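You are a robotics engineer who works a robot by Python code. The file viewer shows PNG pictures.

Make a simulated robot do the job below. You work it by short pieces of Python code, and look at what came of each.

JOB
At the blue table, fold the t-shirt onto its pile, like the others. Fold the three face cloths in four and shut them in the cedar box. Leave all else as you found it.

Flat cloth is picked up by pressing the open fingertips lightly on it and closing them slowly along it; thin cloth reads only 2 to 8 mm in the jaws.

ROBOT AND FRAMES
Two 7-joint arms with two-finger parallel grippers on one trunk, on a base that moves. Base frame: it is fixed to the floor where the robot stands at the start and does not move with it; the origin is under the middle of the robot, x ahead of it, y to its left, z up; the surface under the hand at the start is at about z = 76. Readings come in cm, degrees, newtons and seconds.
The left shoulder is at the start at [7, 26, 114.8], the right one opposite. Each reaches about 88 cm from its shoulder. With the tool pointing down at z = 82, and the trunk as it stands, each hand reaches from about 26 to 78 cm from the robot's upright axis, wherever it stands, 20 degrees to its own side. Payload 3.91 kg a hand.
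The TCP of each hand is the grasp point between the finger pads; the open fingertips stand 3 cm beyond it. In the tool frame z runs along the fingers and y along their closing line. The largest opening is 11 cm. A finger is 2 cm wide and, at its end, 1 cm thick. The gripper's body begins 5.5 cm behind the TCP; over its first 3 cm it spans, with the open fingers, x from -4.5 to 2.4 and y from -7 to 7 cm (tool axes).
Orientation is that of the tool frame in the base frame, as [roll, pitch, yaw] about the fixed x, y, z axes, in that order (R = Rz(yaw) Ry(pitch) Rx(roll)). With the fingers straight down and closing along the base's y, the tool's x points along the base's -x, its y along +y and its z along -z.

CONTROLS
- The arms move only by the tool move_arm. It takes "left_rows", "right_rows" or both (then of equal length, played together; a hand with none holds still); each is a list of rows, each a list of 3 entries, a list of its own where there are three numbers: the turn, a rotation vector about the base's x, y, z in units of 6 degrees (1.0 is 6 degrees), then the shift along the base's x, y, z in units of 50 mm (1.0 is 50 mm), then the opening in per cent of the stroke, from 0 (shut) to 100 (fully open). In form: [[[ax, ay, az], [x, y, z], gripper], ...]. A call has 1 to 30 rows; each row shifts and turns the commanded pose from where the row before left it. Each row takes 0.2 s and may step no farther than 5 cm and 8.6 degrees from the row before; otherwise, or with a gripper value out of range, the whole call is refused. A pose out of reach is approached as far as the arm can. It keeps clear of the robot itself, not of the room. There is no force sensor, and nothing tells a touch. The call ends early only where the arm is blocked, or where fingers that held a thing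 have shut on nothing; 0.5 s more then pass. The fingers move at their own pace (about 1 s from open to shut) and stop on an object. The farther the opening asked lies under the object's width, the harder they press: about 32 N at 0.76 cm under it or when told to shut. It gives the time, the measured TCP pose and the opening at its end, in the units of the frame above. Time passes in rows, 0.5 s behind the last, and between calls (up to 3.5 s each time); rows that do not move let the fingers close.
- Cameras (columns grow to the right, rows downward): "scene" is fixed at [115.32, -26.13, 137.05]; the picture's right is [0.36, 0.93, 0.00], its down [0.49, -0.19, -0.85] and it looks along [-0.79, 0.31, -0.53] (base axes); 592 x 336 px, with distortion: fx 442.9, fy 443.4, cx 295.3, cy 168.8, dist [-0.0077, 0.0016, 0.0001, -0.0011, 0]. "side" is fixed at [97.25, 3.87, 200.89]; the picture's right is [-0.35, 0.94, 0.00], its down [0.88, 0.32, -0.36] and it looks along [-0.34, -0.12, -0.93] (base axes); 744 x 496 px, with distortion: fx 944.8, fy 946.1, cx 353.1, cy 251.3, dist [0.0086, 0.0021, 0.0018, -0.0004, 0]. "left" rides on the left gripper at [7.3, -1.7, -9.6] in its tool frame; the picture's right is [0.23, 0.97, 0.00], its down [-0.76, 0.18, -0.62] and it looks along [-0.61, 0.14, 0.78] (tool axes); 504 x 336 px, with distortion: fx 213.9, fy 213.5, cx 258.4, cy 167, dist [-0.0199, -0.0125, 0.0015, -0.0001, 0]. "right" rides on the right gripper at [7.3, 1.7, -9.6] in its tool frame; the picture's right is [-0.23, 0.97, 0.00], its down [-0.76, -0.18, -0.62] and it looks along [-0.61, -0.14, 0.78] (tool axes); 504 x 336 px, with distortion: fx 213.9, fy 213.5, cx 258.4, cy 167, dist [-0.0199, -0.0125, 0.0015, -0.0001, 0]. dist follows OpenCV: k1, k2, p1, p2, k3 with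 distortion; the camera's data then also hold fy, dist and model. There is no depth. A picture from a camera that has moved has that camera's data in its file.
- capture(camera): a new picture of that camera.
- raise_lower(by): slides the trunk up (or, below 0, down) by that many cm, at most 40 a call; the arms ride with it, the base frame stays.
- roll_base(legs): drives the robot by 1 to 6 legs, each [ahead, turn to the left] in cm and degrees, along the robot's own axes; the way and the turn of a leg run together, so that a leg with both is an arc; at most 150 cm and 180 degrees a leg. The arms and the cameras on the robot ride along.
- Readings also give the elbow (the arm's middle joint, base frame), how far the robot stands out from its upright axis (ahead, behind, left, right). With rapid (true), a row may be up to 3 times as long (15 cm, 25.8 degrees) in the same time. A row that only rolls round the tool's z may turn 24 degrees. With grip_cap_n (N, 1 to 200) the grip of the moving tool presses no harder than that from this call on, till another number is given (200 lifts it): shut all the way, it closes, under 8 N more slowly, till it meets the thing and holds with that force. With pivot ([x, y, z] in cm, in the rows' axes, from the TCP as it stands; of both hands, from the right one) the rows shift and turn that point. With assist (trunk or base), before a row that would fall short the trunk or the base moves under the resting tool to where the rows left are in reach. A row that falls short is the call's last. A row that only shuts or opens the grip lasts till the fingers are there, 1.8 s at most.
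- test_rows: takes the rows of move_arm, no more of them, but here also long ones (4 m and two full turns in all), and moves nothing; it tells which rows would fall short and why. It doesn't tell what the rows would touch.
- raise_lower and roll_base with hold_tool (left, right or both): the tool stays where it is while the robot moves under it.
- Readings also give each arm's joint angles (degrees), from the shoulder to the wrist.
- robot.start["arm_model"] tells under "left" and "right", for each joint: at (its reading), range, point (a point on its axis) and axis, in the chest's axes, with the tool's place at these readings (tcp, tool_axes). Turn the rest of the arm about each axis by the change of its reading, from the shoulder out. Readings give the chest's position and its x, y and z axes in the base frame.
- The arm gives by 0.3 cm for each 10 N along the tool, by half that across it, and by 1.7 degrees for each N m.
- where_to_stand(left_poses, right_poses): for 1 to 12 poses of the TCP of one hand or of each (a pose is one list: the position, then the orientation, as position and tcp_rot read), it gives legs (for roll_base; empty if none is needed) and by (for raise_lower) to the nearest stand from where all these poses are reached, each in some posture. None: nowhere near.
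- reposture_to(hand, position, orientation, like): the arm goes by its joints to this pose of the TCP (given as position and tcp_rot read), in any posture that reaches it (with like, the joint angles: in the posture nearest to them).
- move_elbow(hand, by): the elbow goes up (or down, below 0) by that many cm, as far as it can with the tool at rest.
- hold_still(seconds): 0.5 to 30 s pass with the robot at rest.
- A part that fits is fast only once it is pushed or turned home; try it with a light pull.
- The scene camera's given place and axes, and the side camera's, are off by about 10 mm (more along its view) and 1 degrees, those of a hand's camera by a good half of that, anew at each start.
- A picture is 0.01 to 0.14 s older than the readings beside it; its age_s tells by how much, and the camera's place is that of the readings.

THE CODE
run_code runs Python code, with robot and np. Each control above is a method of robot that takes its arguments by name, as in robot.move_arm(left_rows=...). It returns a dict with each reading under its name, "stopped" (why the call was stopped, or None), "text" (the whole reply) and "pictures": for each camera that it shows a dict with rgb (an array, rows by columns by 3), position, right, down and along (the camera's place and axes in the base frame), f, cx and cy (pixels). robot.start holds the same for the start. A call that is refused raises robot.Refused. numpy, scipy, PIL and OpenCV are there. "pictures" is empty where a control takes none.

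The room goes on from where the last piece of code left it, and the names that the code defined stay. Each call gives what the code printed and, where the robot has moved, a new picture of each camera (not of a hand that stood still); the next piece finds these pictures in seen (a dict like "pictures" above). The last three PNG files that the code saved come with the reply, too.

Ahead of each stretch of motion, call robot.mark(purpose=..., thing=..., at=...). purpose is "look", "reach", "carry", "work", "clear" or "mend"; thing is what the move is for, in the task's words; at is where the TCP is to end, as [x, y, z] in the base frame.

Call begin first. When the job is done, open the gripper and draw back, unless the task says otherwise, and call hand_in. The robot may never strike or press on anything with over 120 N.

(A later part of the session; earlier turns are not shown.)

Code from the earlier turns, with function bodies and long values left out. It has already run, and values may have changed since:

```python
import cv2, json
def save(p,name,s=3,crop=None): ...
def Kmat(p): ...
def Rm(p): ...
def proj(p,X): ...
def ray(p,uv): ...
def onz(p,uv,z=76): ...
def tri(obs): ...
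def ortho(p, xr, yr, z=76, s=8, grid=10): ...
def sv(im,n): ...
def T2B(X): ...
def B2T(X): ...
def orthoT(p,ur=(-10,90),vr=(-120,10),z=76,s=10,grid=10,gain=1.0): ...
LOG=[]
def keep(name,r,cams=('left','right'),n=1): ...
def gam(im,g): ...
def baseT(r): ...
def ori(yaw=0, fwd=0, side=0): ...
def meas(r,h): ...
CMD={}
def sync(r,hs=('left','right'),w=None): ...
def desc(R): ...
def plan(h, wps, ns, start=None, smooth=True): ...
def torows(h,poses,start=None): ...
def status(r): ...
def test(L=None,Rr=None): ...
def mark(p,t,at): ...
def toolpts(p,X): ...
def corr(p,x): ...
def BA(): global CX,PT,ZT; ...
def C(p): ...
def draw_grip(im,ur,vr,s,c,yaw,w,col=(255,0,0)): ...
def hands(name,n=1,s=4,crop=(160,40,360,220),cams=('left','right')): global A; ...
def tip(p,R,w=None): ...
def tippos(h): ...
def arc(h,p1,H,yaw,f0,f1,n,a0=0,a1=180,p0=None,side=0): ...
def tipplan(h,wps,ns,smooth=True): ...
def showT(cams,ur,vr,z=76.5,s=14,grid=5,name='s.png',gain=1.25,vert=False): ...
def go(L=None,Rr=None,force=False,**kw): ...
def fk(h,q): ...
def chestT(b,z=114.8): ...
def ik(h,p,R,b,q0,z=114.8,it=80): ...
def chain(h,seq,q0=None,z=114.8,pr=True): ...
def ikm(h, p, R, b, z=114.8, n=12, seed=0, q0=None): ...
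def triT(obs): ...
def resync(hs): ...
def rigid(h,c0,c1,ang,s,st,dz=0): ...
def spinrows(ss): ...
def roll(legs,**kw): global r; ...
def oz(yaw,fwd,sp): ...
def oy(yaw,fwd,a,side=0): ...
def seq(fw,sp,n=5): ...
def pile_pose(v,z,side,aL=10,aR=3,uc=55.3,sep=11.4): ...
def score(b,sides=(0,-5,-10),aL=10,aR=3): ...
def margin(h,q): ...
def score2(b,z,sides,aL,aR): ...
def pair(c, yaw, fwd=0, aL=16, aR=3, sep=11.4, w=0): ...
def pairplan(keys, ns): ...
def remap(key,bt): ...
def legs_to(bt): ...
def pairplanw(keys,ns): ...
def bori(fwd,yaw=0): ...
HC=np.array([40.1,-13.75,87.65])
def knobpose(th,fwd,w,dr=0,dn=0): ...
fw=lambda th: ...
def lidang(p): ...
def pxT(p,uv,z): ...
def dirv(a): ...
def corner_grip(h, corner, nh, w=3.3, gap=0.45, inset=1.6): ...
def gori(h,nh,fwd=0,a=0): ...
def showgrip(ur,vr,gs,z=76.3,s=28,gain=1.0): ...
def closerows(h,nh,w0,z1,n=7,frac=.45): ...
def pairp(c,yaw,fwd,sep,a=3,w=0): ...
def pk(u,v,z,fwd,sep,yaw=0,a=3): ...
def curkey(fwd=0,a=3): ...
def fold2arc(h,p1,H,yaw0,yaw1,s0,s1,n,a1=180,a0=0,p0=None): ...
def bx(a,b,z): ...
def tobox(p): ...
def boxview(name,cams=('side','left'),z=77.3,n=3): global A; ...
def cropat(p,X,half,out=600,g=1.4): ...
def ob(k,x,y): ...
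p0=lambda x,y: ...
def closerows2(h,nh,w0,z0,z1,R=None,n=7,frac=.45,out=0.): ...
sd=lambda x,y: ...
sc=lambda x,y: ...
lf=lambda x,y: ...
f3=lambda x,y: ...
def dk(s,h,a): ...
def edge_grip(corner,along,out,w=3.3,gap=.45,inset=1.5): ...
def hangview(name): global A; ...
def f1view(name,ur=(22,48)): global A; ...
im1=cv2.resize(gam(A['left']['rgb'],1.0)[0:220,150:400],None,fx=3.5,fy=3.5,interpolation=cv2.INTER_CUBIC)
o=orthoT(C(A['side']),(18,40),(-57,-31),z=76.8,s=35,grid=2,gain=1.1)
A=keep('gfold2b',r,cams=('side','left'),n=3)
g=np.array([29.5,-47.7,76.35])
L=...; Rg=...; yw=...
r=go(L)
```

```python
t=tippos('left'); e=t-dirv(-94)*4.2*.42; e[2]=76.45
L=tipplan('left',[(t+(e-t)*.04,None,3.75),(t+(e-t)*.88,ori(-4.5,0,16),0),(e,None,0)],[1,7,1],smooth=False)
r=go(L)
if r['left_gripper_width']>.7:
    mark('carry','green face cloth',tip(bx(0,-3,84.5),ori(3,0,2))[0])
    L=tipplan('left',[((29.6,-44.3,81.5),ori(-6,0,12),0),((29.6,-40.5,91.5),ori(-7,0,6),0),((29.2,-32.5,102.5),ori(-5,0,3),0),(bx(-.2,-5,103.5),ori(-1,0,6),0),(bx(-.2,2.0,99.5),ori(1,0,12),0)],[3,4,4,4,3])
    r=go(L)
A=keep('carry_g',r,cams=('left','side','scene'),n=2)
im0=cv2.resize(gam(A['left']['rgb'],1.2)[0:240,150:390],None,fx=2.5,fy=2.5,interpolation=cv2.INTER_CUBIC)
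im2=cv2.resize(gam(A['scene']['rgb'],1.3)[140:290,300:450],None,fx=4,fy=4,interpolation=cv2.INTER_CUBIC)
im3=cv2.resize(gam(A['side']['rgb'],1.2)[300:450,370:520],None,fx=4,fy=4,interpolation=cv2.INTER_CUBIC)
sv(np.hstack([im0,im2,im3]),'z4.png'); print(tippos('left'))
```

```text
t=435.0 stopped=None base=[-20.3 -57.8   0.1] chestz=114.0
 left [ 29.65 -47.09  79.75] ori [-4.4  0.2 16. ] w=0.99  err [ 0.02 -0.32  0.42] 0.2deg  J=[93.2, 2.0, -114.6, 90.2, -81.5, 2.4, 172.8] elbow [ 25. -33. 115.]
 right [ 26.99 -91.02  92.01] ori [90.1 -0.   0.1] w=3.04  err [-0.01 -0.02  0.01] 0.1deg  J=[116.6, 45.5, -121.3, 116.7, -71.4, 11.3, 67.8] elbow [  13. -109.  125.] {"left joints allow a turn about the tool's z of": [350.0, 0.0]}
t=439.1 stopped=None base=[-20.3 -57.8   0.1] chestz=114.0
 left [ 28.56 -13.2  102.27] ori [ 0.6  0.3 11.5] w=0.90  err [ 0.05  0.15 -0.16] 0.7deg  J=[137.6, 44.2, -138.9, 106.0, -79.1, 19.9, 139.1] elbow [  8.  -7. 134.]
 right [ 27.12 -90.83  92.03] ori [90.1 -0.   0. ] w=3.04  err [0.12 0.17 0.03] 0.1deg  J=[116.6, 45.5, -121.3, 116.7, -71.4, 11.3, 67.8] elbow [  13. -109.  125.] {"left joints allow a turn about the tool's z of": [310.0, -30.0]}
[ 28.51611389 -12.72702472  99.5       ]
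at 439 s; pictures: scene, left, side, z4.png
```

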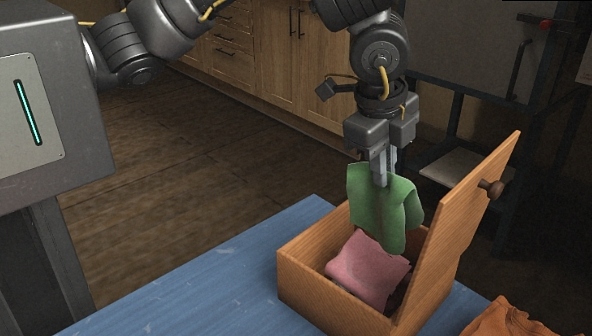

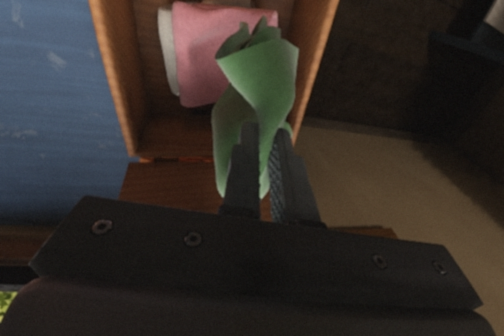

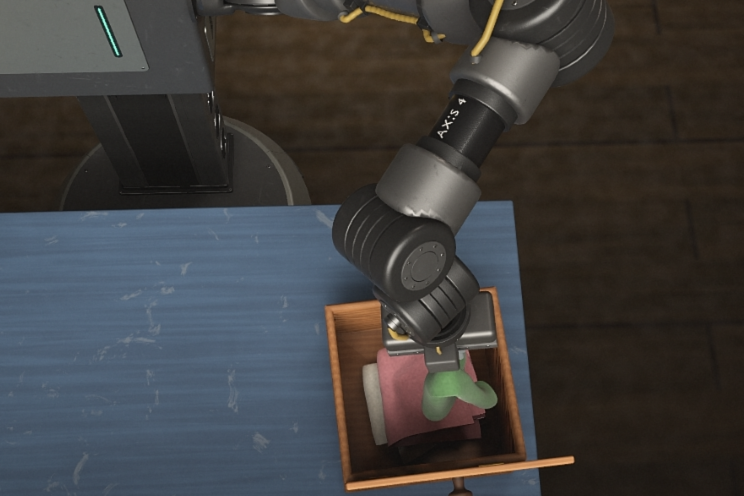

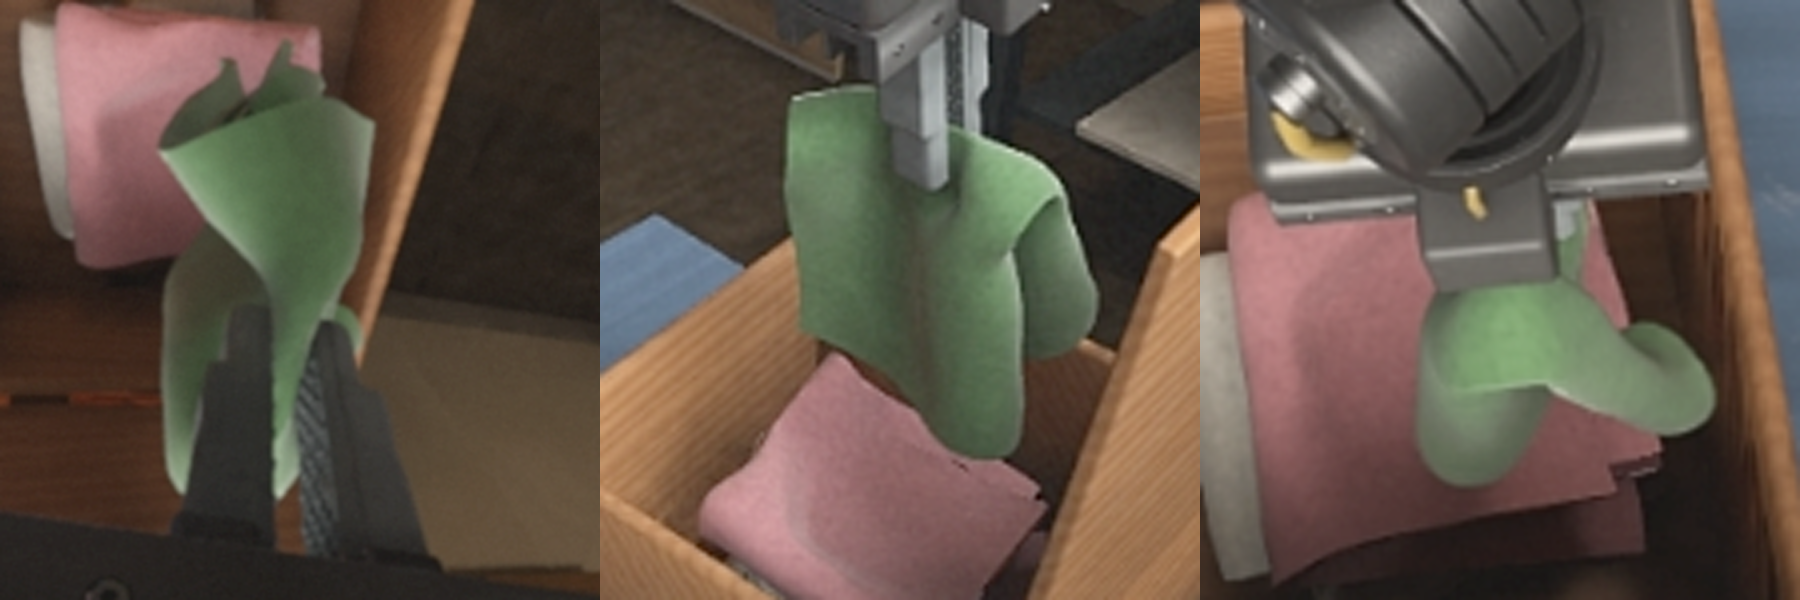

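```python
L=tipplan('left',[(bx(-.2,3.0,96),ori(2,0,12),0),(bx(-.2,5.9,93.5),ori(3,0,15),0),(bx(-.1,3.1,91.8),ori(3,0,17),0),(bx(0,.1,89.2),ori(3,0,13),0),(bx(0,-2.0,86.8),ori(3,0,7),0)],[2,3,3,3,3])
r=go(L)
boxview('lay_g1',z=82); print(tippos('left'))
```

```text
t=443.0 stopped=None base=[-20.3 -57.8   0.1] chestz=113.9
 left [ 29.13 -16.93  89.61] ori [2.6 0.2 7.1] w=0.88  err [ 0.05  0.12 -0.17] 0.4deg  J=[119.2, 45.8, -134.1, 108.0, -68.9, 8.3, 148.8] elbow [ 12.  -6. 126.]
 right [ 27.13 -90.9   91.99] ori [90.1 -0.   0.1] w=3.04  err [ 0.13  0.1  -0.01] 0.1deg  J=[116.7, 45.5, -121.3, 116.7, -71.5, 11.4, 67.8] elbow [  13. -109.  125.] {"left joints allow a turn about the tool's z of": [320.0, -20.0]}
[ 29.08474117 -16.6914494   86.8       ]
at 443 s; pictures: scene, left, side, b1.png, b2.png
```

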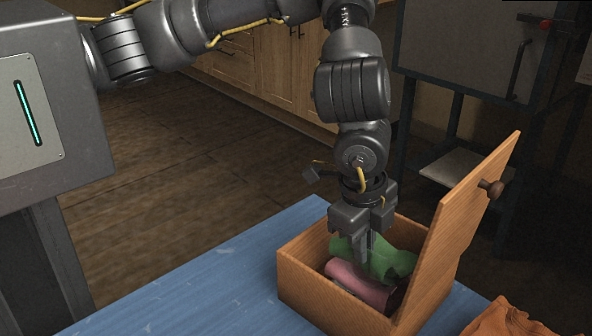

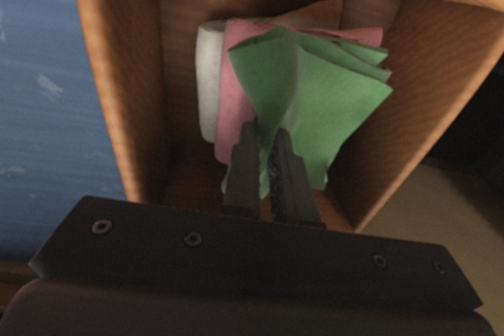

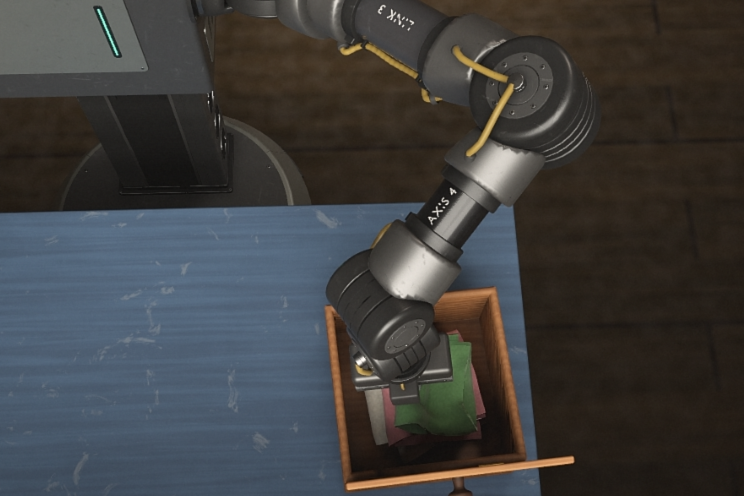

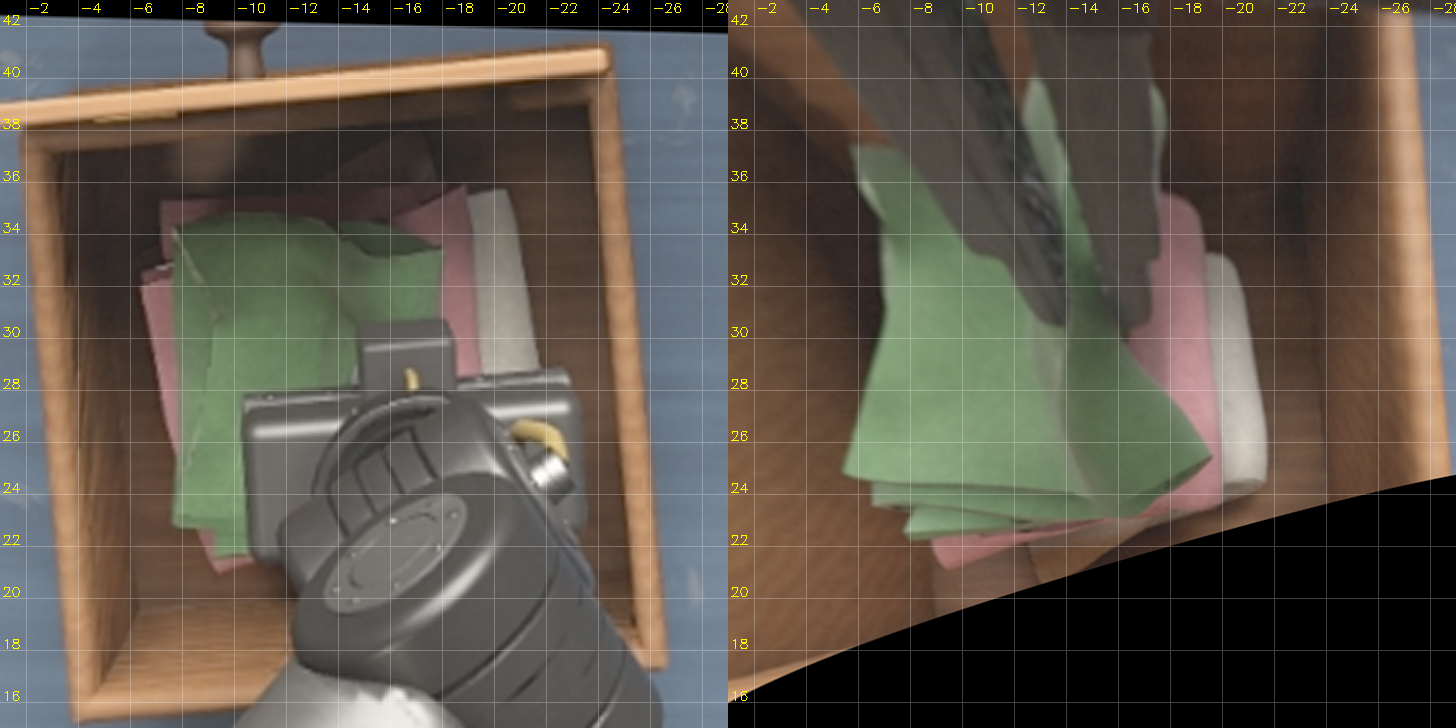

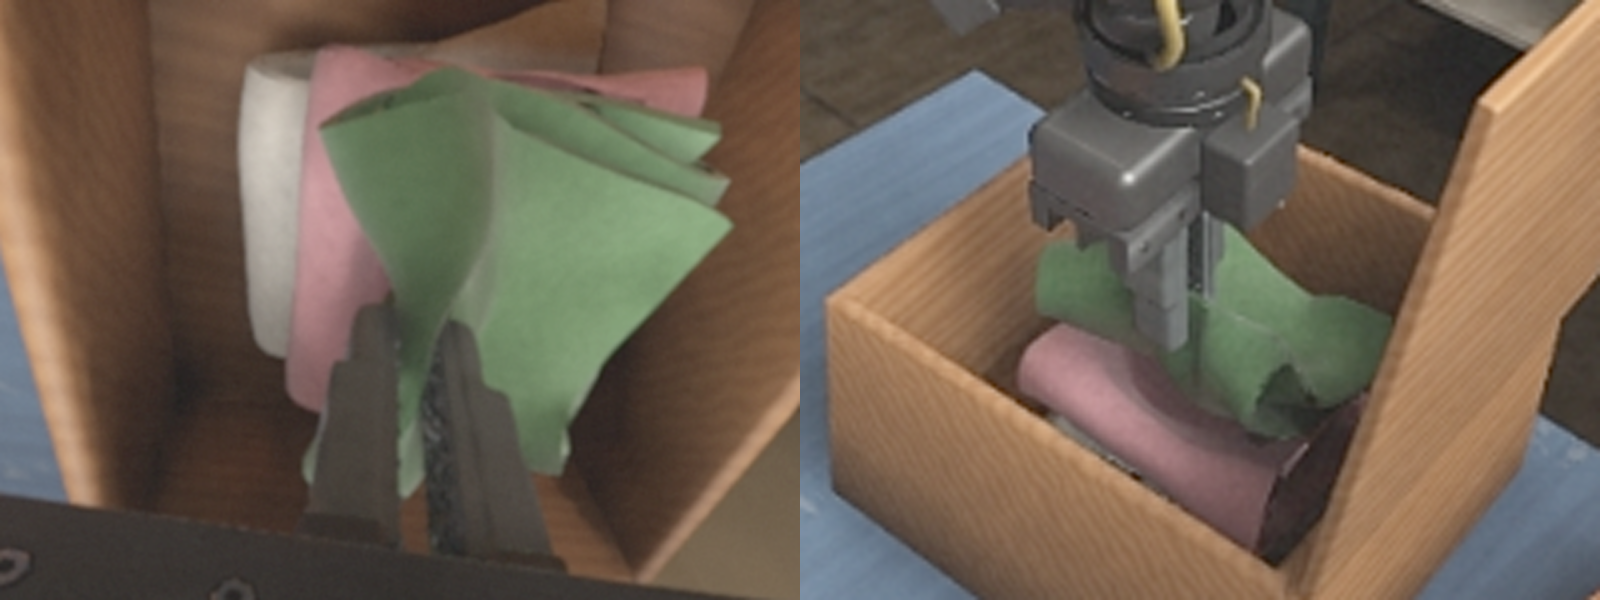

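```python
L=tipplan('left',[((29.1,-17.5,85.1),ori(2,0,6),0),((29.1,-17.8,83.4),ori(2,0,5),0)],[2,2])
r=go(L)
mark('clear','green face cloth',(28,-19,111))
L=tipplan('left',[((29.1,-18.2,83.4),ori(2,0,3),2.0),((29.1,-19.0,84.1),ori(2,0,0),3.6),((29.1,-19.5,88),ori(3,0,0),3.8),((28.5,-19.5,93),bori(0),4.0)],[2,2,2,2])
r=go(L)
r=robot.raise_lower(by=15); r=robot.hold_still(seconds=.5); sync(r); status(r)
boxview('lay_g2',z=84); print(tippos('left'))
```

```text
t=444.2 stopped=None base=[-20.3 -57.8   0.1] chestz=114.0
 left [ 29.14 -17.91  86.29] ori [2.  0.1 5. ] w=0.88  err [ 0.04  0.15 -0.1 ] 0.1deg  J=[112.4, 47.0, -130.0, 106.9, -67.7, 5.0, 147.8] elbow [ 13.  -6. 123.]
 right [ 27.1  -90.88  92.  ] ori [90.1 -0.   0.1] w=3.04  err [0.1  0.12 0.  ] 0.1deg  J=[116.5, 45.5, -121.3, 116.7, -71.4, 11.2, 67.8] elbow [  13. -109.  125.] {"left joints allow a turn about the tool's z of": [320.0, -20.0]}
t=446.1 stopped=None base=[-20.3 -57.8   0.1] chestz=114.1
 left [ 28.46 -19.4   95.89] ori [4.8 0.5 0.1] w=4.00  err [-0.04  0.1  -0.11] 0.7deg  J=[122.7, 50.0, -123.7, 109.9, -75.7, 16.1, 150.7] elbow [ 10.  -5. 127.]
 right [ 27.07 -90.92  92.04] ori [90.1 -0.   0.1] w=3.04  err [0.07 0.08 0.04] 0.1deg  J=[116.5, 45.5, -121.3, 116.6, -71.4, 11.2, 67.8] elbow [  13. -109.  125.] {"left joints allow a turn about the tool's z of": [320.0, -20.0]}
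t=449.1 stopped=None base=[-20.3 -57.8   0.1] chestz=129.0
 left [ 28.49 -19.36 110.77] ori [5.3 0.2 0.1] w=4.00  err [0. 0. 0.] 0.0deg  J=[122.6, 49.9, -123.5, 109.8, -76.0, 16.3, 151.1] elbow [ 10.  -5. 142.]
 right [ 27.13 -90.88 106.98] ori [90.1 -0.   0.1] w=3.04  err [0. 0. 0.] 0.0deg  J=[116.7, 45.5, -121.4, 116.6, -71.3, 11.3, 67.8] elbow [  13. -109.  140.] 
[ 28.50226902 -19.35283926 107.77002285]
at 449 s; pictures: scene, right, left, side, b1.png, b2.png
```

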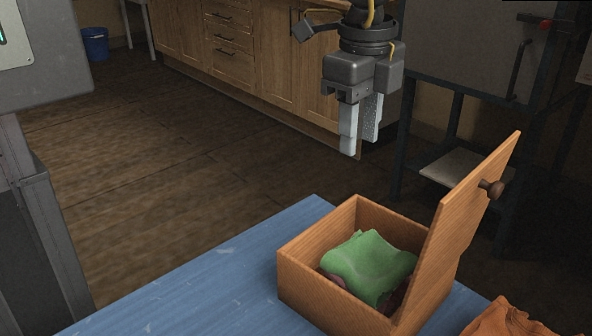

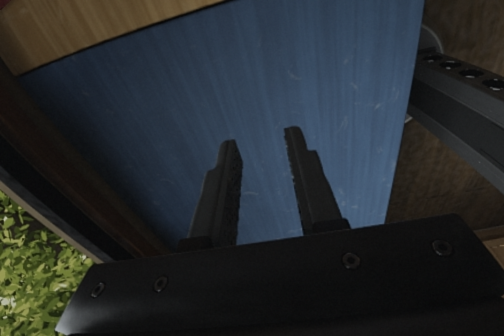

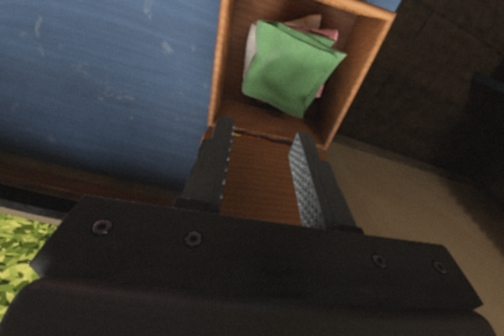

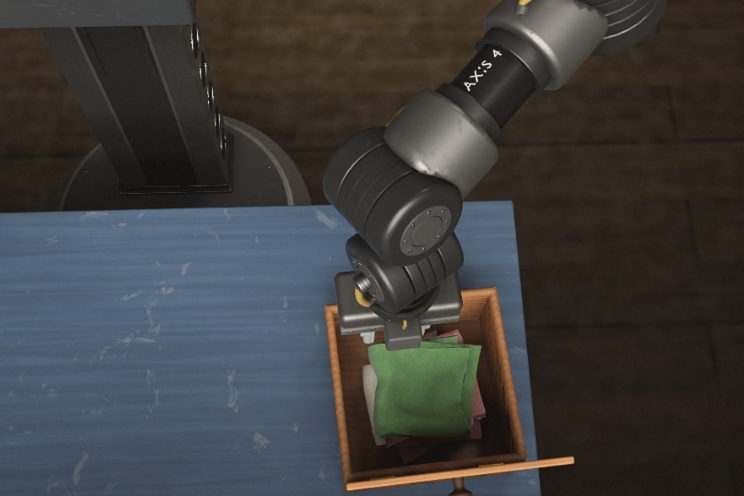

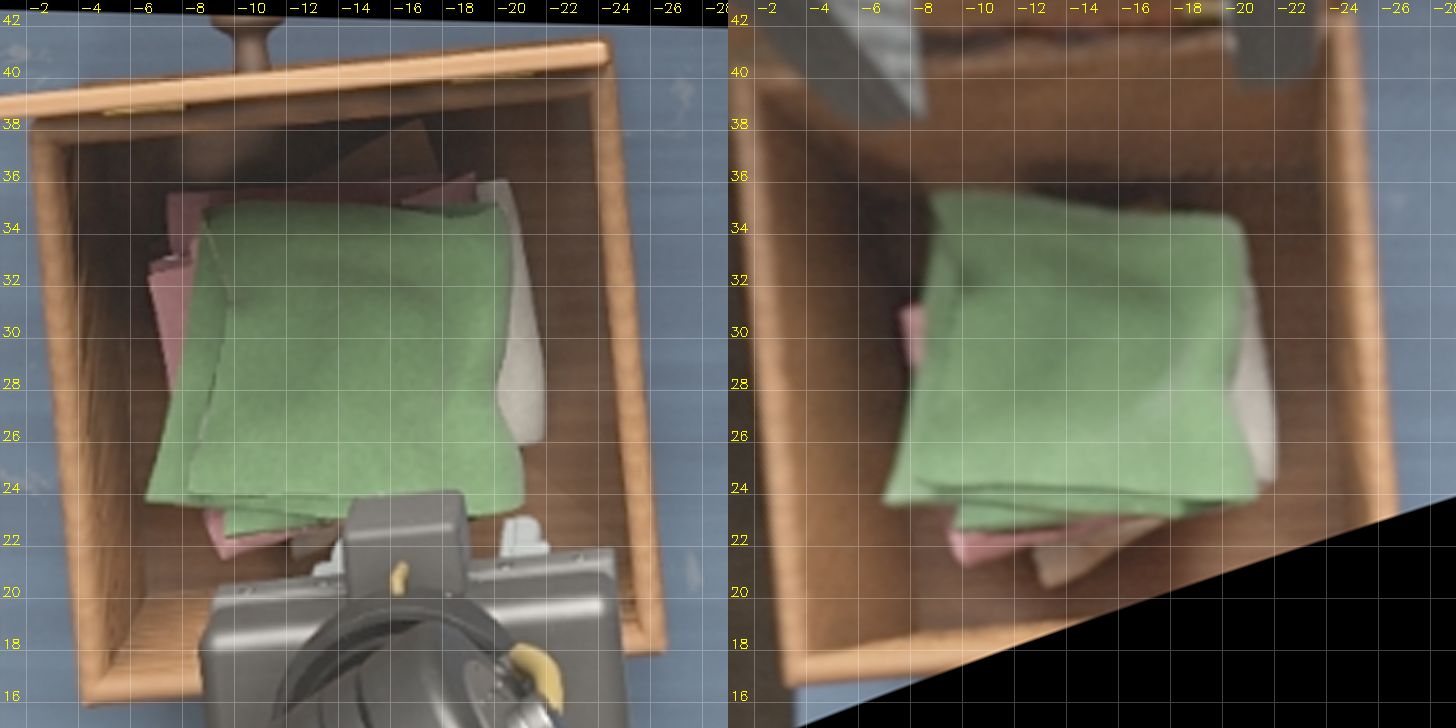

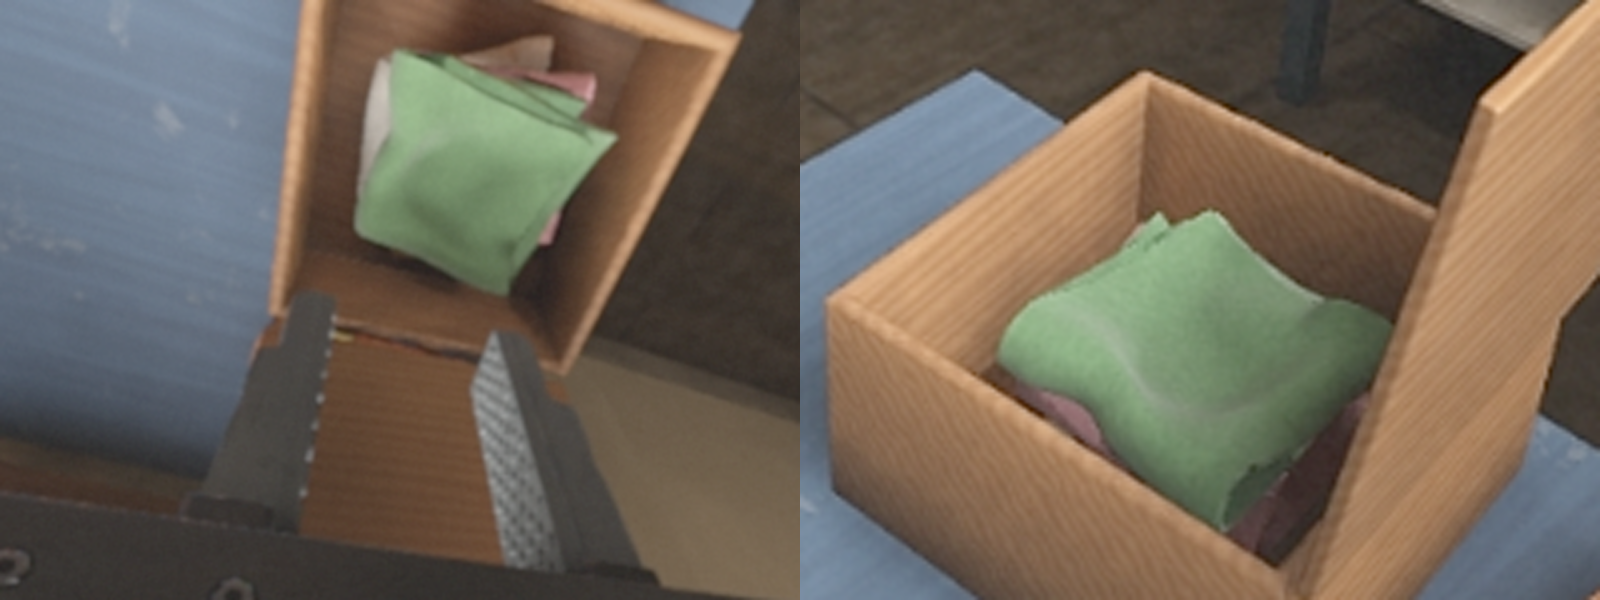

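```python
print(HC, [np.round(knobpose(t,0,0)[0]+[0,0,-2],2) for t in (0,50,95,98,100)])
a=cv2.resize(gam(A['scene']['rgb'],1.4)[160:220,465:525],None,fx=10,fy=10,interpolation=cv2.INTER_CUBIC); b=cv2.resize(gam(A['side']['rgb'],1.3)[436:496,430:490],None,fx=10,fy=10,interpolation=cv2.INTER_CUBIC)
old={p['cam']:p for n,p in LOG if n=='box_open'}
c=cv2.resize(gam(old['scene']['rgb'],1.4)[160:220,465:525],None,fx=10,fy=10,interpolation=cv2.INTER_CUBIC)
sv(np.hstack([a,c,b]),'z.png')
print(triT([(A['scene'],(497,190)),(A['side'],(461,495))]))
for n,p in LOG:
    if n in('lid98','lid_rel','knob_hover') and p['cam']=='left': print(n,np.round(B2T(p['tcp']),2),p['rot'],p['w'])
kp=knobpose(98,-3,4.0); print(kp[0])
L=plan('left',[((35,-16.5,116.2),bori(0),4.0),((43.5,-13.6,116.2),bori(-1),4.0),(kp[0]+[-.3,0,3.5],bori(-2),4.0),kp],[4,3,2,2])
test(L)
fw=lambda th: np.interp(th,[0,60,98],[10,-3.5,-3])
test(L[-1:]+[knobpose(t,fw(t),0) for t in np.linspace(98,0,20)[1:]])
```

```text
[ 40.1  -13.75  87.65] [array([ 20.88, -15.53,  89.9 ]), array([ 29.46, -14.74, 103.88]), array([ 44.01, -13.39, 106.68]), array([ 44.99, -13.3 , 106.45]), array([ 45.64, -13.24, 106.27])]
(array([ 44.9, -12.9, 106.2]), [array([-2.2, -0.8]), array([0.9, 2.6])])
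knob_hover [ 19.71 -15.49  96.94] [ 179.7   10.  -153.2] 4.63
lid98 [ 32.61 -14.44 107.44] [-180.    -3.5 -153.1] 2.36
lid98 [ 44.83 -13.31 108.45] [-179.9   -2.7 -153.1] 2.36
lid_rel [ 44.88 -13.37 108.41] [-179.9   -2.7 -153.2] 3.96
[ 45.09735896 -13.28640903 108.44629332]
every row is in reach
every row is in reach
at 449 s; pictures: scene, side, z.png
```

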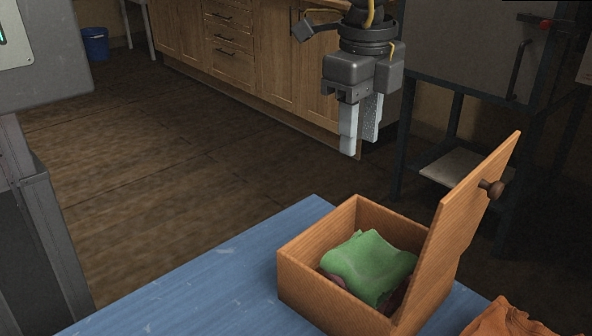

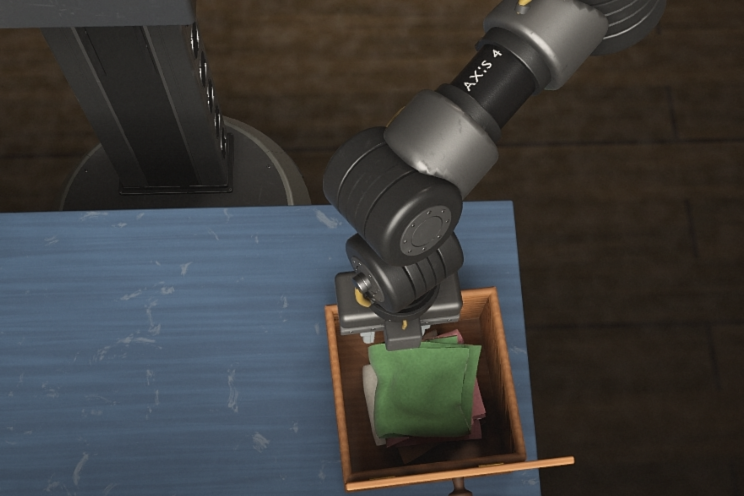

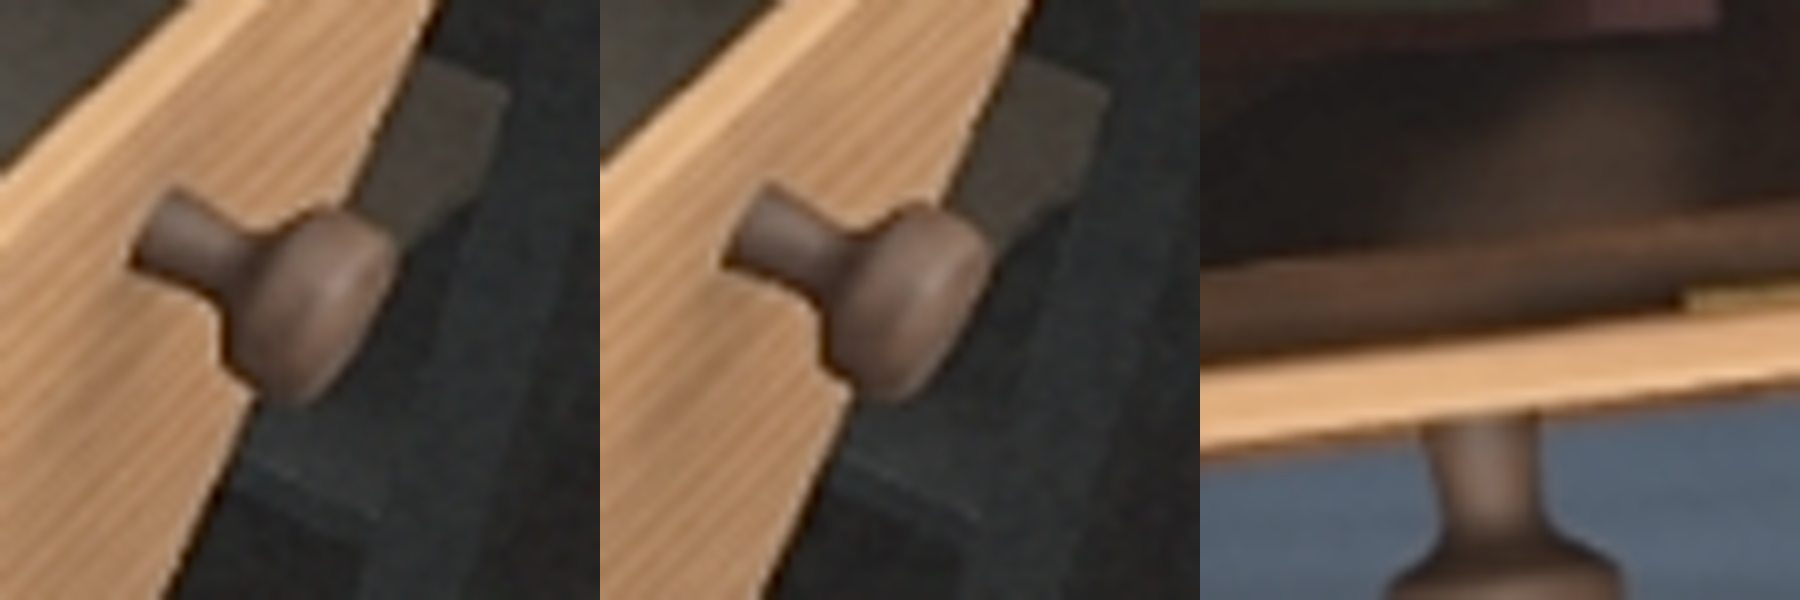

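```python
kp=knobpose(98.3,-3,4.0)
mark('reach','lid of the cedar box',kp[0])
L=plan('left',[((35,-16.8,115.5),bori(0),4.0),((43.3,-13.7,115.8),bori(-1),4.0),(kp[0]+[.2,0,5.2],bori(-2),4.0),(kp[0]+[.1,0,2.2],bori(-3),4.0),kp],[3,3,2,2,2])
r=go(L)
A=keep('knob_again',r,cams=('left','scene'),n=2)
a=cv2.resize(gam(A['scene']['rgb'],1.4)[120:240,440:560],None,fx=6,fy=6,interpolation=cv2.INTER_CUBIC); b=cv2.resize(gam(A['left']['rgb'],1.3)[60:240,170:350],None,fx=4,fy=4,interpolation=cv2.INTER_CUBIC)
sv(np.hstack([a,b]),'z.png')
```

```text
t=452.1 stopped=None base=[-20.3 -57.8   0.1] chestz=128.9
 left [ 45.27 -13.31 108.5 ] ori [ 5.1 -2.9 -0.2] w=4.00  err [ 0.07 -0.03  0.08] 0.2deg  J=[106.3, 22.7, -141.9, 40.2, -73.9, 44.9, 110.7] elbow [ 22. -19. 137.]
 right [ 27.1 -90.9 107. ] ori [90.1 -0.   0.1] w=3.04  err [-0.03 -0.02  0.02] 0.0deg  J=[116.7, 45.5, -121.4, 116.6, -71.3, 11.3, 67.8] elbow [  13. -109.  140.] {"left joints allow a turn about the tool's z of": [290.0, -70.0]}
at 452 s; pictures: scene, left, side, z.png
```

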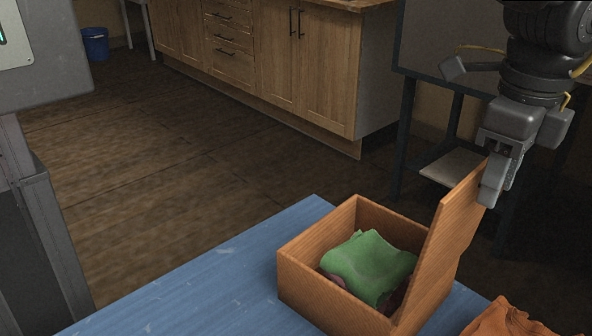

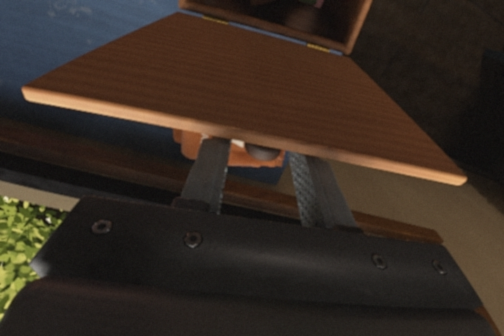

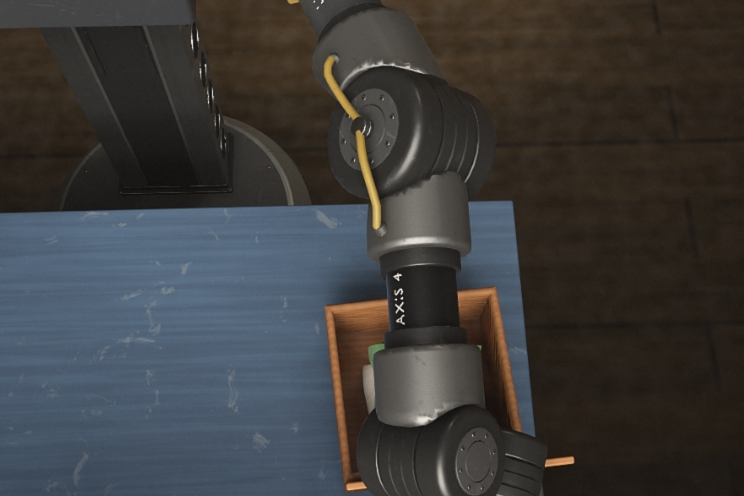

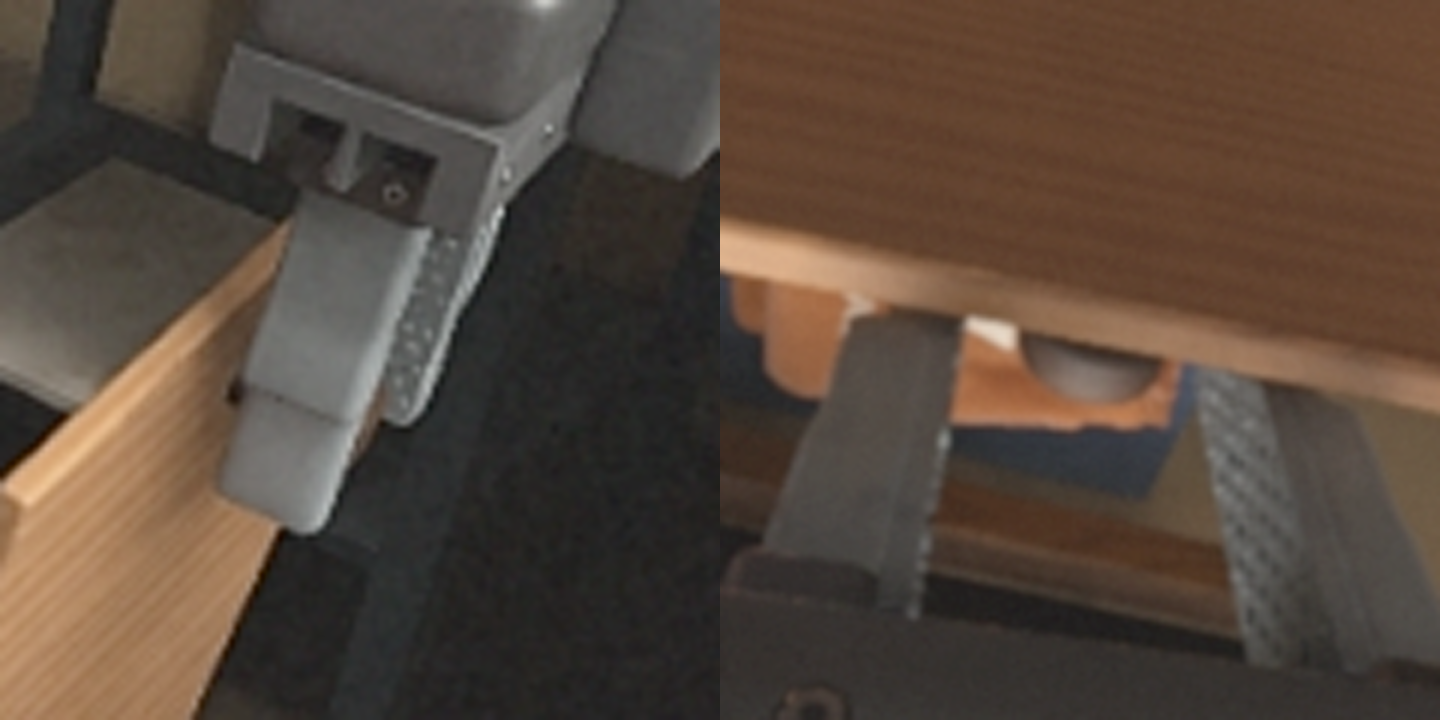

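```python
r=go([(CMD['left'][0],CMD['left'][1],0)],grip_cap_n=12)
if 1.9<r['left_gripper_width']<2.7:
    mark('work','lid of the cedar box',knobpose(0,10,0)[0])
    ths=[96,92,87,81,74,67,60,53,46,39,32,26,21,17]
    r=go([knobpose(t,fw(t),0) for t in ths])
A=keep('lid17',r,cams=('left','scene'),n=2)
a=cv2.resize(gam(A['scene']['rgb'],1.4)[156:336,240:480],None,fx=4,fy=4,interpolation=cv2.INTER_CUBIC); b=cv2.resize(gam(A['left']['rgb'],1.3)[0:240,120:400],None,fx=3,fy=3,interpolation=cv2.INTER_CUBIC)
sv(np.hstack([a,b]),'z.png')
```

```text
t=454.0 stopped=None base=[-20.3 -57.8   0.1] chestz=128.9
 left [ 45.27 -13.29 108.47] ori [ 5.1 -3.2 -0.3] w=2.36  err [ 0.08 -0.01  0.05] 0.3deg  J=[106.1, 22.4, -142.5, 39.4, -74.0, 45.8, 110.2] elbow [ 22. -19. 136.]
 right [ 27.15 -90.91 106.98] ori [90.1 -0.1  0.1] w=3.04  err [ 0.02 -0.03  0.  ] 0.1deg  J=[116.7, 45.5, -121.4, 116.6, -71.4, 11.3, 67.8] elbow [  13. -109.  140.] {"left joints allow a turn about the tool's z of": [290.0, -70.0]}
t=457.3 stopped=None base=[-20.3 -57.8   0.1] chestz=129.0
 left [ 22.25 -15.43  97.53] ori [5.3 5.9 0.3] w=2.36  err [ 0.09 -0.02  0.1 ] 0.3deg  J=[104.9, 64.6, -122.6, 120.7, -67.1, -9.0, 148.4] elbow [  5.   1. 132.]
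 right [ 27.11 -90.86 107.01] ori [90.1 -0.   0.1] w=3.04  err [-0.01  0.02  0.03] 0.0deg  J=[116.6, 45.5, -121.4, 116.6, -71.3, 11.3, 67.8] elbow [  13. -109.  140.] {"left joints allow a turn about the tool's z of": [320.0, -20.0]}
at 457 s; pictures: scene, left, side, z.png
```

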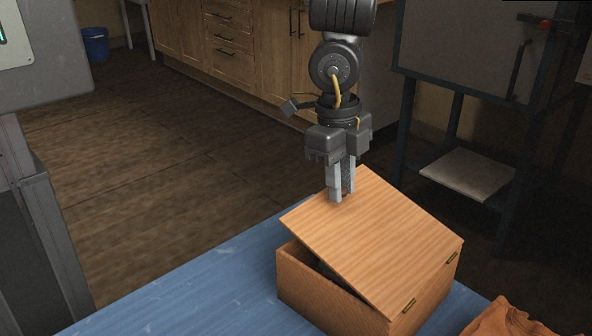

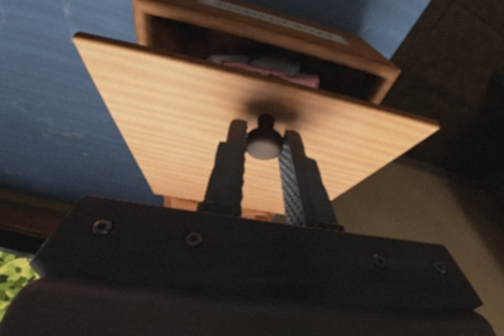

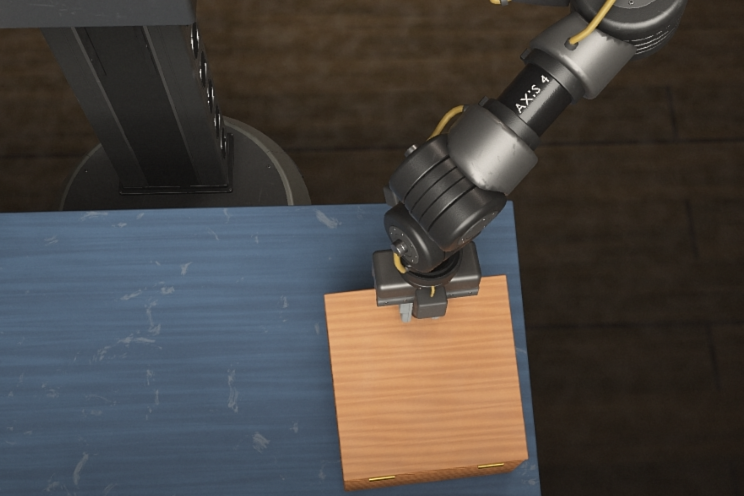

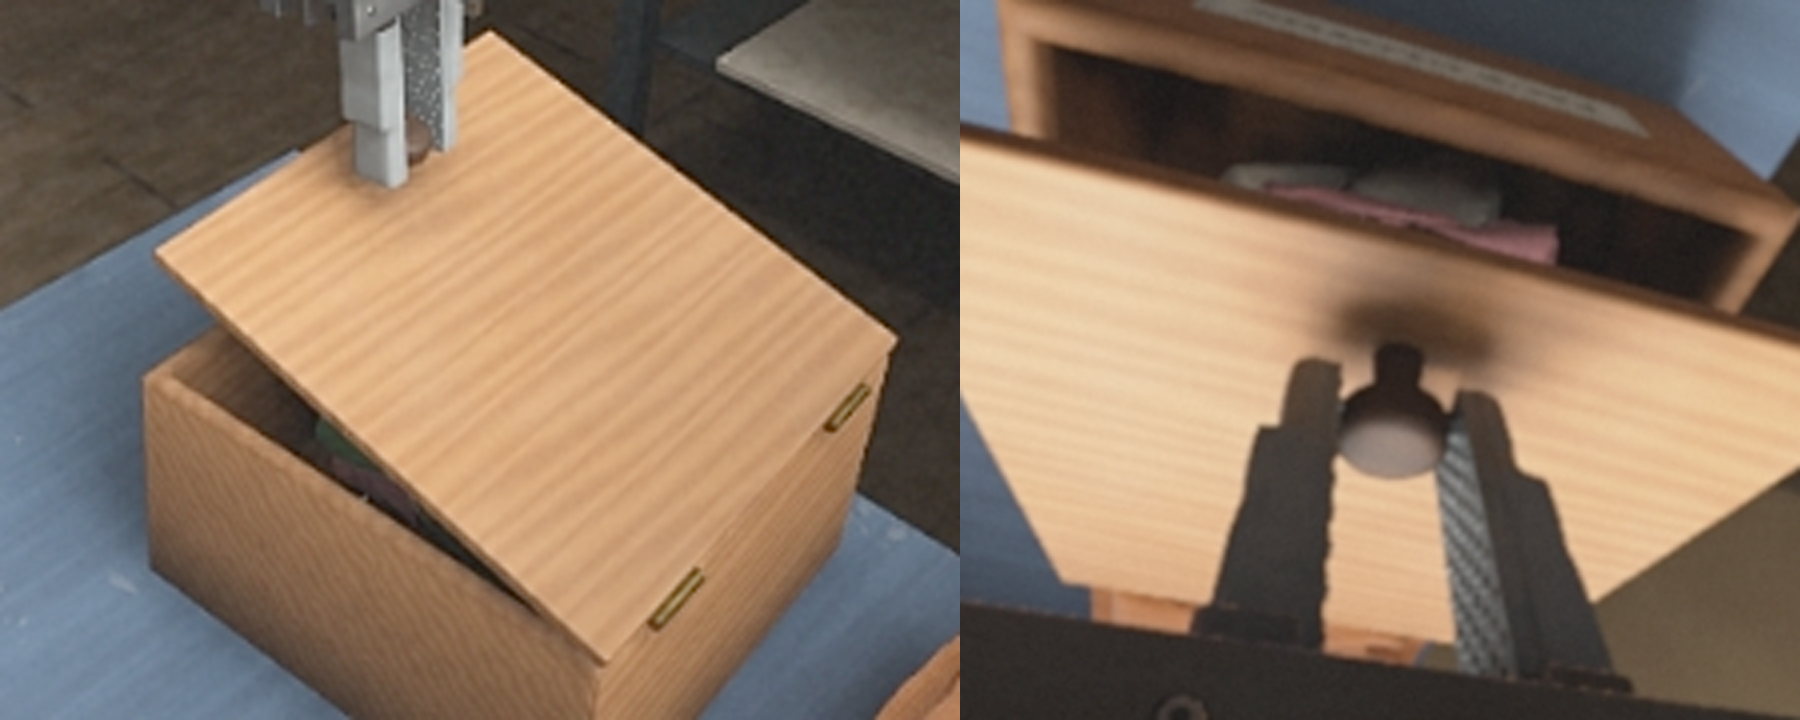

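```python
r=go([knobpose(t,fw(max(t,0)),0) for t in (13,9,5.5,3,1.2,0,-.3)])
mark('clear','lid of the cedar box',(12,-22,108))
p0=CMD['left'][0].copy()
L=plan('left',[(p0+[0,0,.1],None,4.0),(p0+[-1.2,0,5],None,6.5),((12,-22,108),bori(5),11)],[2,2,5])
Rr=plan('right',[(None,None,11)],[9])
r=go(L,Rr,grip_cap_n=200)
A=keep('final',r,cams=('left','scene','side'),n=3)
a=cv2.resize(gam(A['scene']['rgb'],1.4)[156:336,240:592],None,fx=4,fy=4,interpolation=cv2.INTER_CUBIC); b=cv2.resize(gam(A['left']['rgb'],1.3)[0:240,120:480],None,fx=3,fy=3,interpolation=cv2.INTER_CUBIC)
sv(a,'z.png'); sv(b,'z2.png')
```

```text
t=458.9 stopped=None base=[-20.3 -57.8   0.1] chestz=129.2
 left [ 20.62 -15.61  92.24] ori [5.2 9.9 1. ] w=2.36  err [ 0.09 -0.05  0.47] 0.1deg  J=[92.9, 66.8, -120.2, 121.5, -59.6, -21.3, 145.0] elbow [  4.   2. 128.]
 right [ 27.05 -90.98 106.98] ori [90.1 -0.   0.1] w=3.04  err [-0.07 -0.1   0.  ] 0.0deg  J=[116.3, 45.5, -121.5, 116.6, -71.1, 10.9, 67.8] elbow [  13. -109.  140.] {"left joints allow a turn about the tool's z of": [310.0, -20.0]}
Traceback (most recent call last):
  File "code168", line 6, in <module>
    r=go(L,Rr,grip_cap_n=200)
  File "code20", line 13, in go
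    if 'every row is in reach' not in t or 'short' in t: raise RuntimeError(t)
                                                         ^^^^^^^^^^^^^^^^^^^^^
RuntimeError: left hand would fall short: row 8, 9 (row 8: joint 3, 4 at its end (1 is at the shoulder); short by 1.1 cm and 0.0 degrees; the last pose is in reach with the trunk moved by 10.0 cm; with assist the robot looks for a place from which the rows are in reach)
at 459 s; pictures: scene, left, side
```

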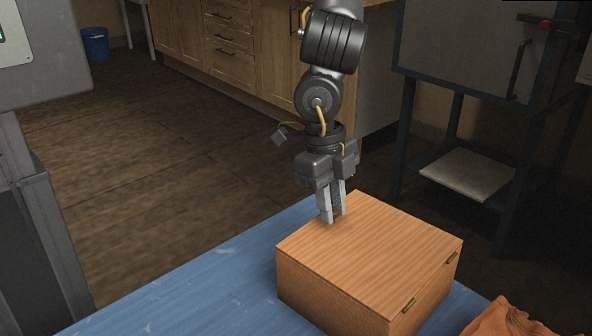

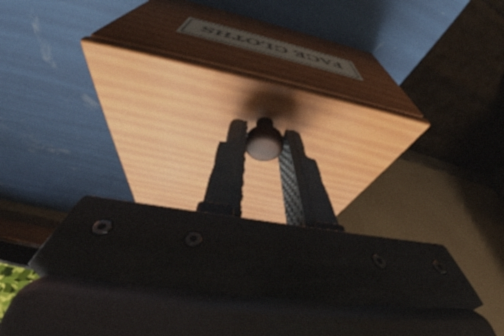

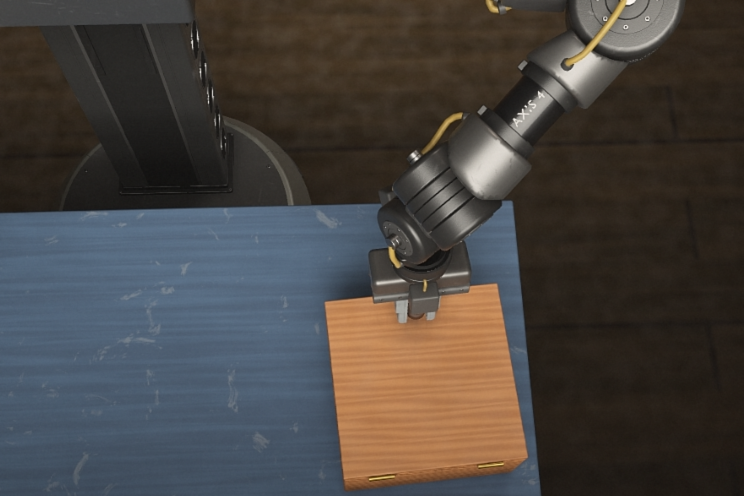

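```python
mark('clear','lid of the cedar box',(18,-18,109))
p0=CMD['left'][0].copy()
L=plan('left',[(p0+[0,0,.35],None,4.0),(p0+[-1.0,0,5],None,6.5),((18,-18,109),bori(3),11)],[2,2,5])
Rr=plan('right',[(None,None,11)],[9])
r=go(L,Rr,grip_cap_n=200)
A=keep('final',r,cams=('left','scene','side'),n=3)
a=cv2.resize(gam(A['scene']['rgb'],1.4)[156:336,240:592],None,fx=4,fy=4,interpolation=cv2.INTER_CUBIC); b=cv2.resize(gam(A['left']['rgb'],1.3)[0:240,120:480],None,fx=3,fy=3,interpolation=cv2.INTER_CUBIC)
old={p['cam']:p for n,p in LOG if n=='stand2'}
c=np.hstack([cv2.resize(gam(q['rgb'],1.4)[176:336,260:480],None,fx=4,fy=4,interpolation=cv2.INTER_CUBIC) for q in (old['scene'],A['scene'])])
sv(a,'z.png'); sv(b,'z2.png'); sv(c,'z3.png')
```

```text
t=461.5 stopped=None base=[-20.3 -57.8   0.1] chestz=128.9
 left [ 18.01 -18.01 109.07] ori [5.3 2.8 0.3] w=11.00  err [ 0.01 -0.01  0.07] 0.2deg  J=[128.6, 63.5, -125.2, 134.7, -77.8, 8.9, 162.6] elbow [  3.   1. 140.]
 right [ 27.12 -90.91 107.02] ori [90.2 -0.1  0.1] w=10.96  err [-0.   -0.03  0.04] 0.1deg  J=[116.7, 45.5, -121.3, 116.5, -71.4, 11.4, 67.7] elbow [  13. -109.  140.] {"left joints allow a turn about the tool's z of": [330.0, -10.0], "right joints allow a turn about the tool's z of": [100.0, -240.0]}
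at 462 s; pictures: scene, right, left, side, z.png, z2.png, z3.png
```

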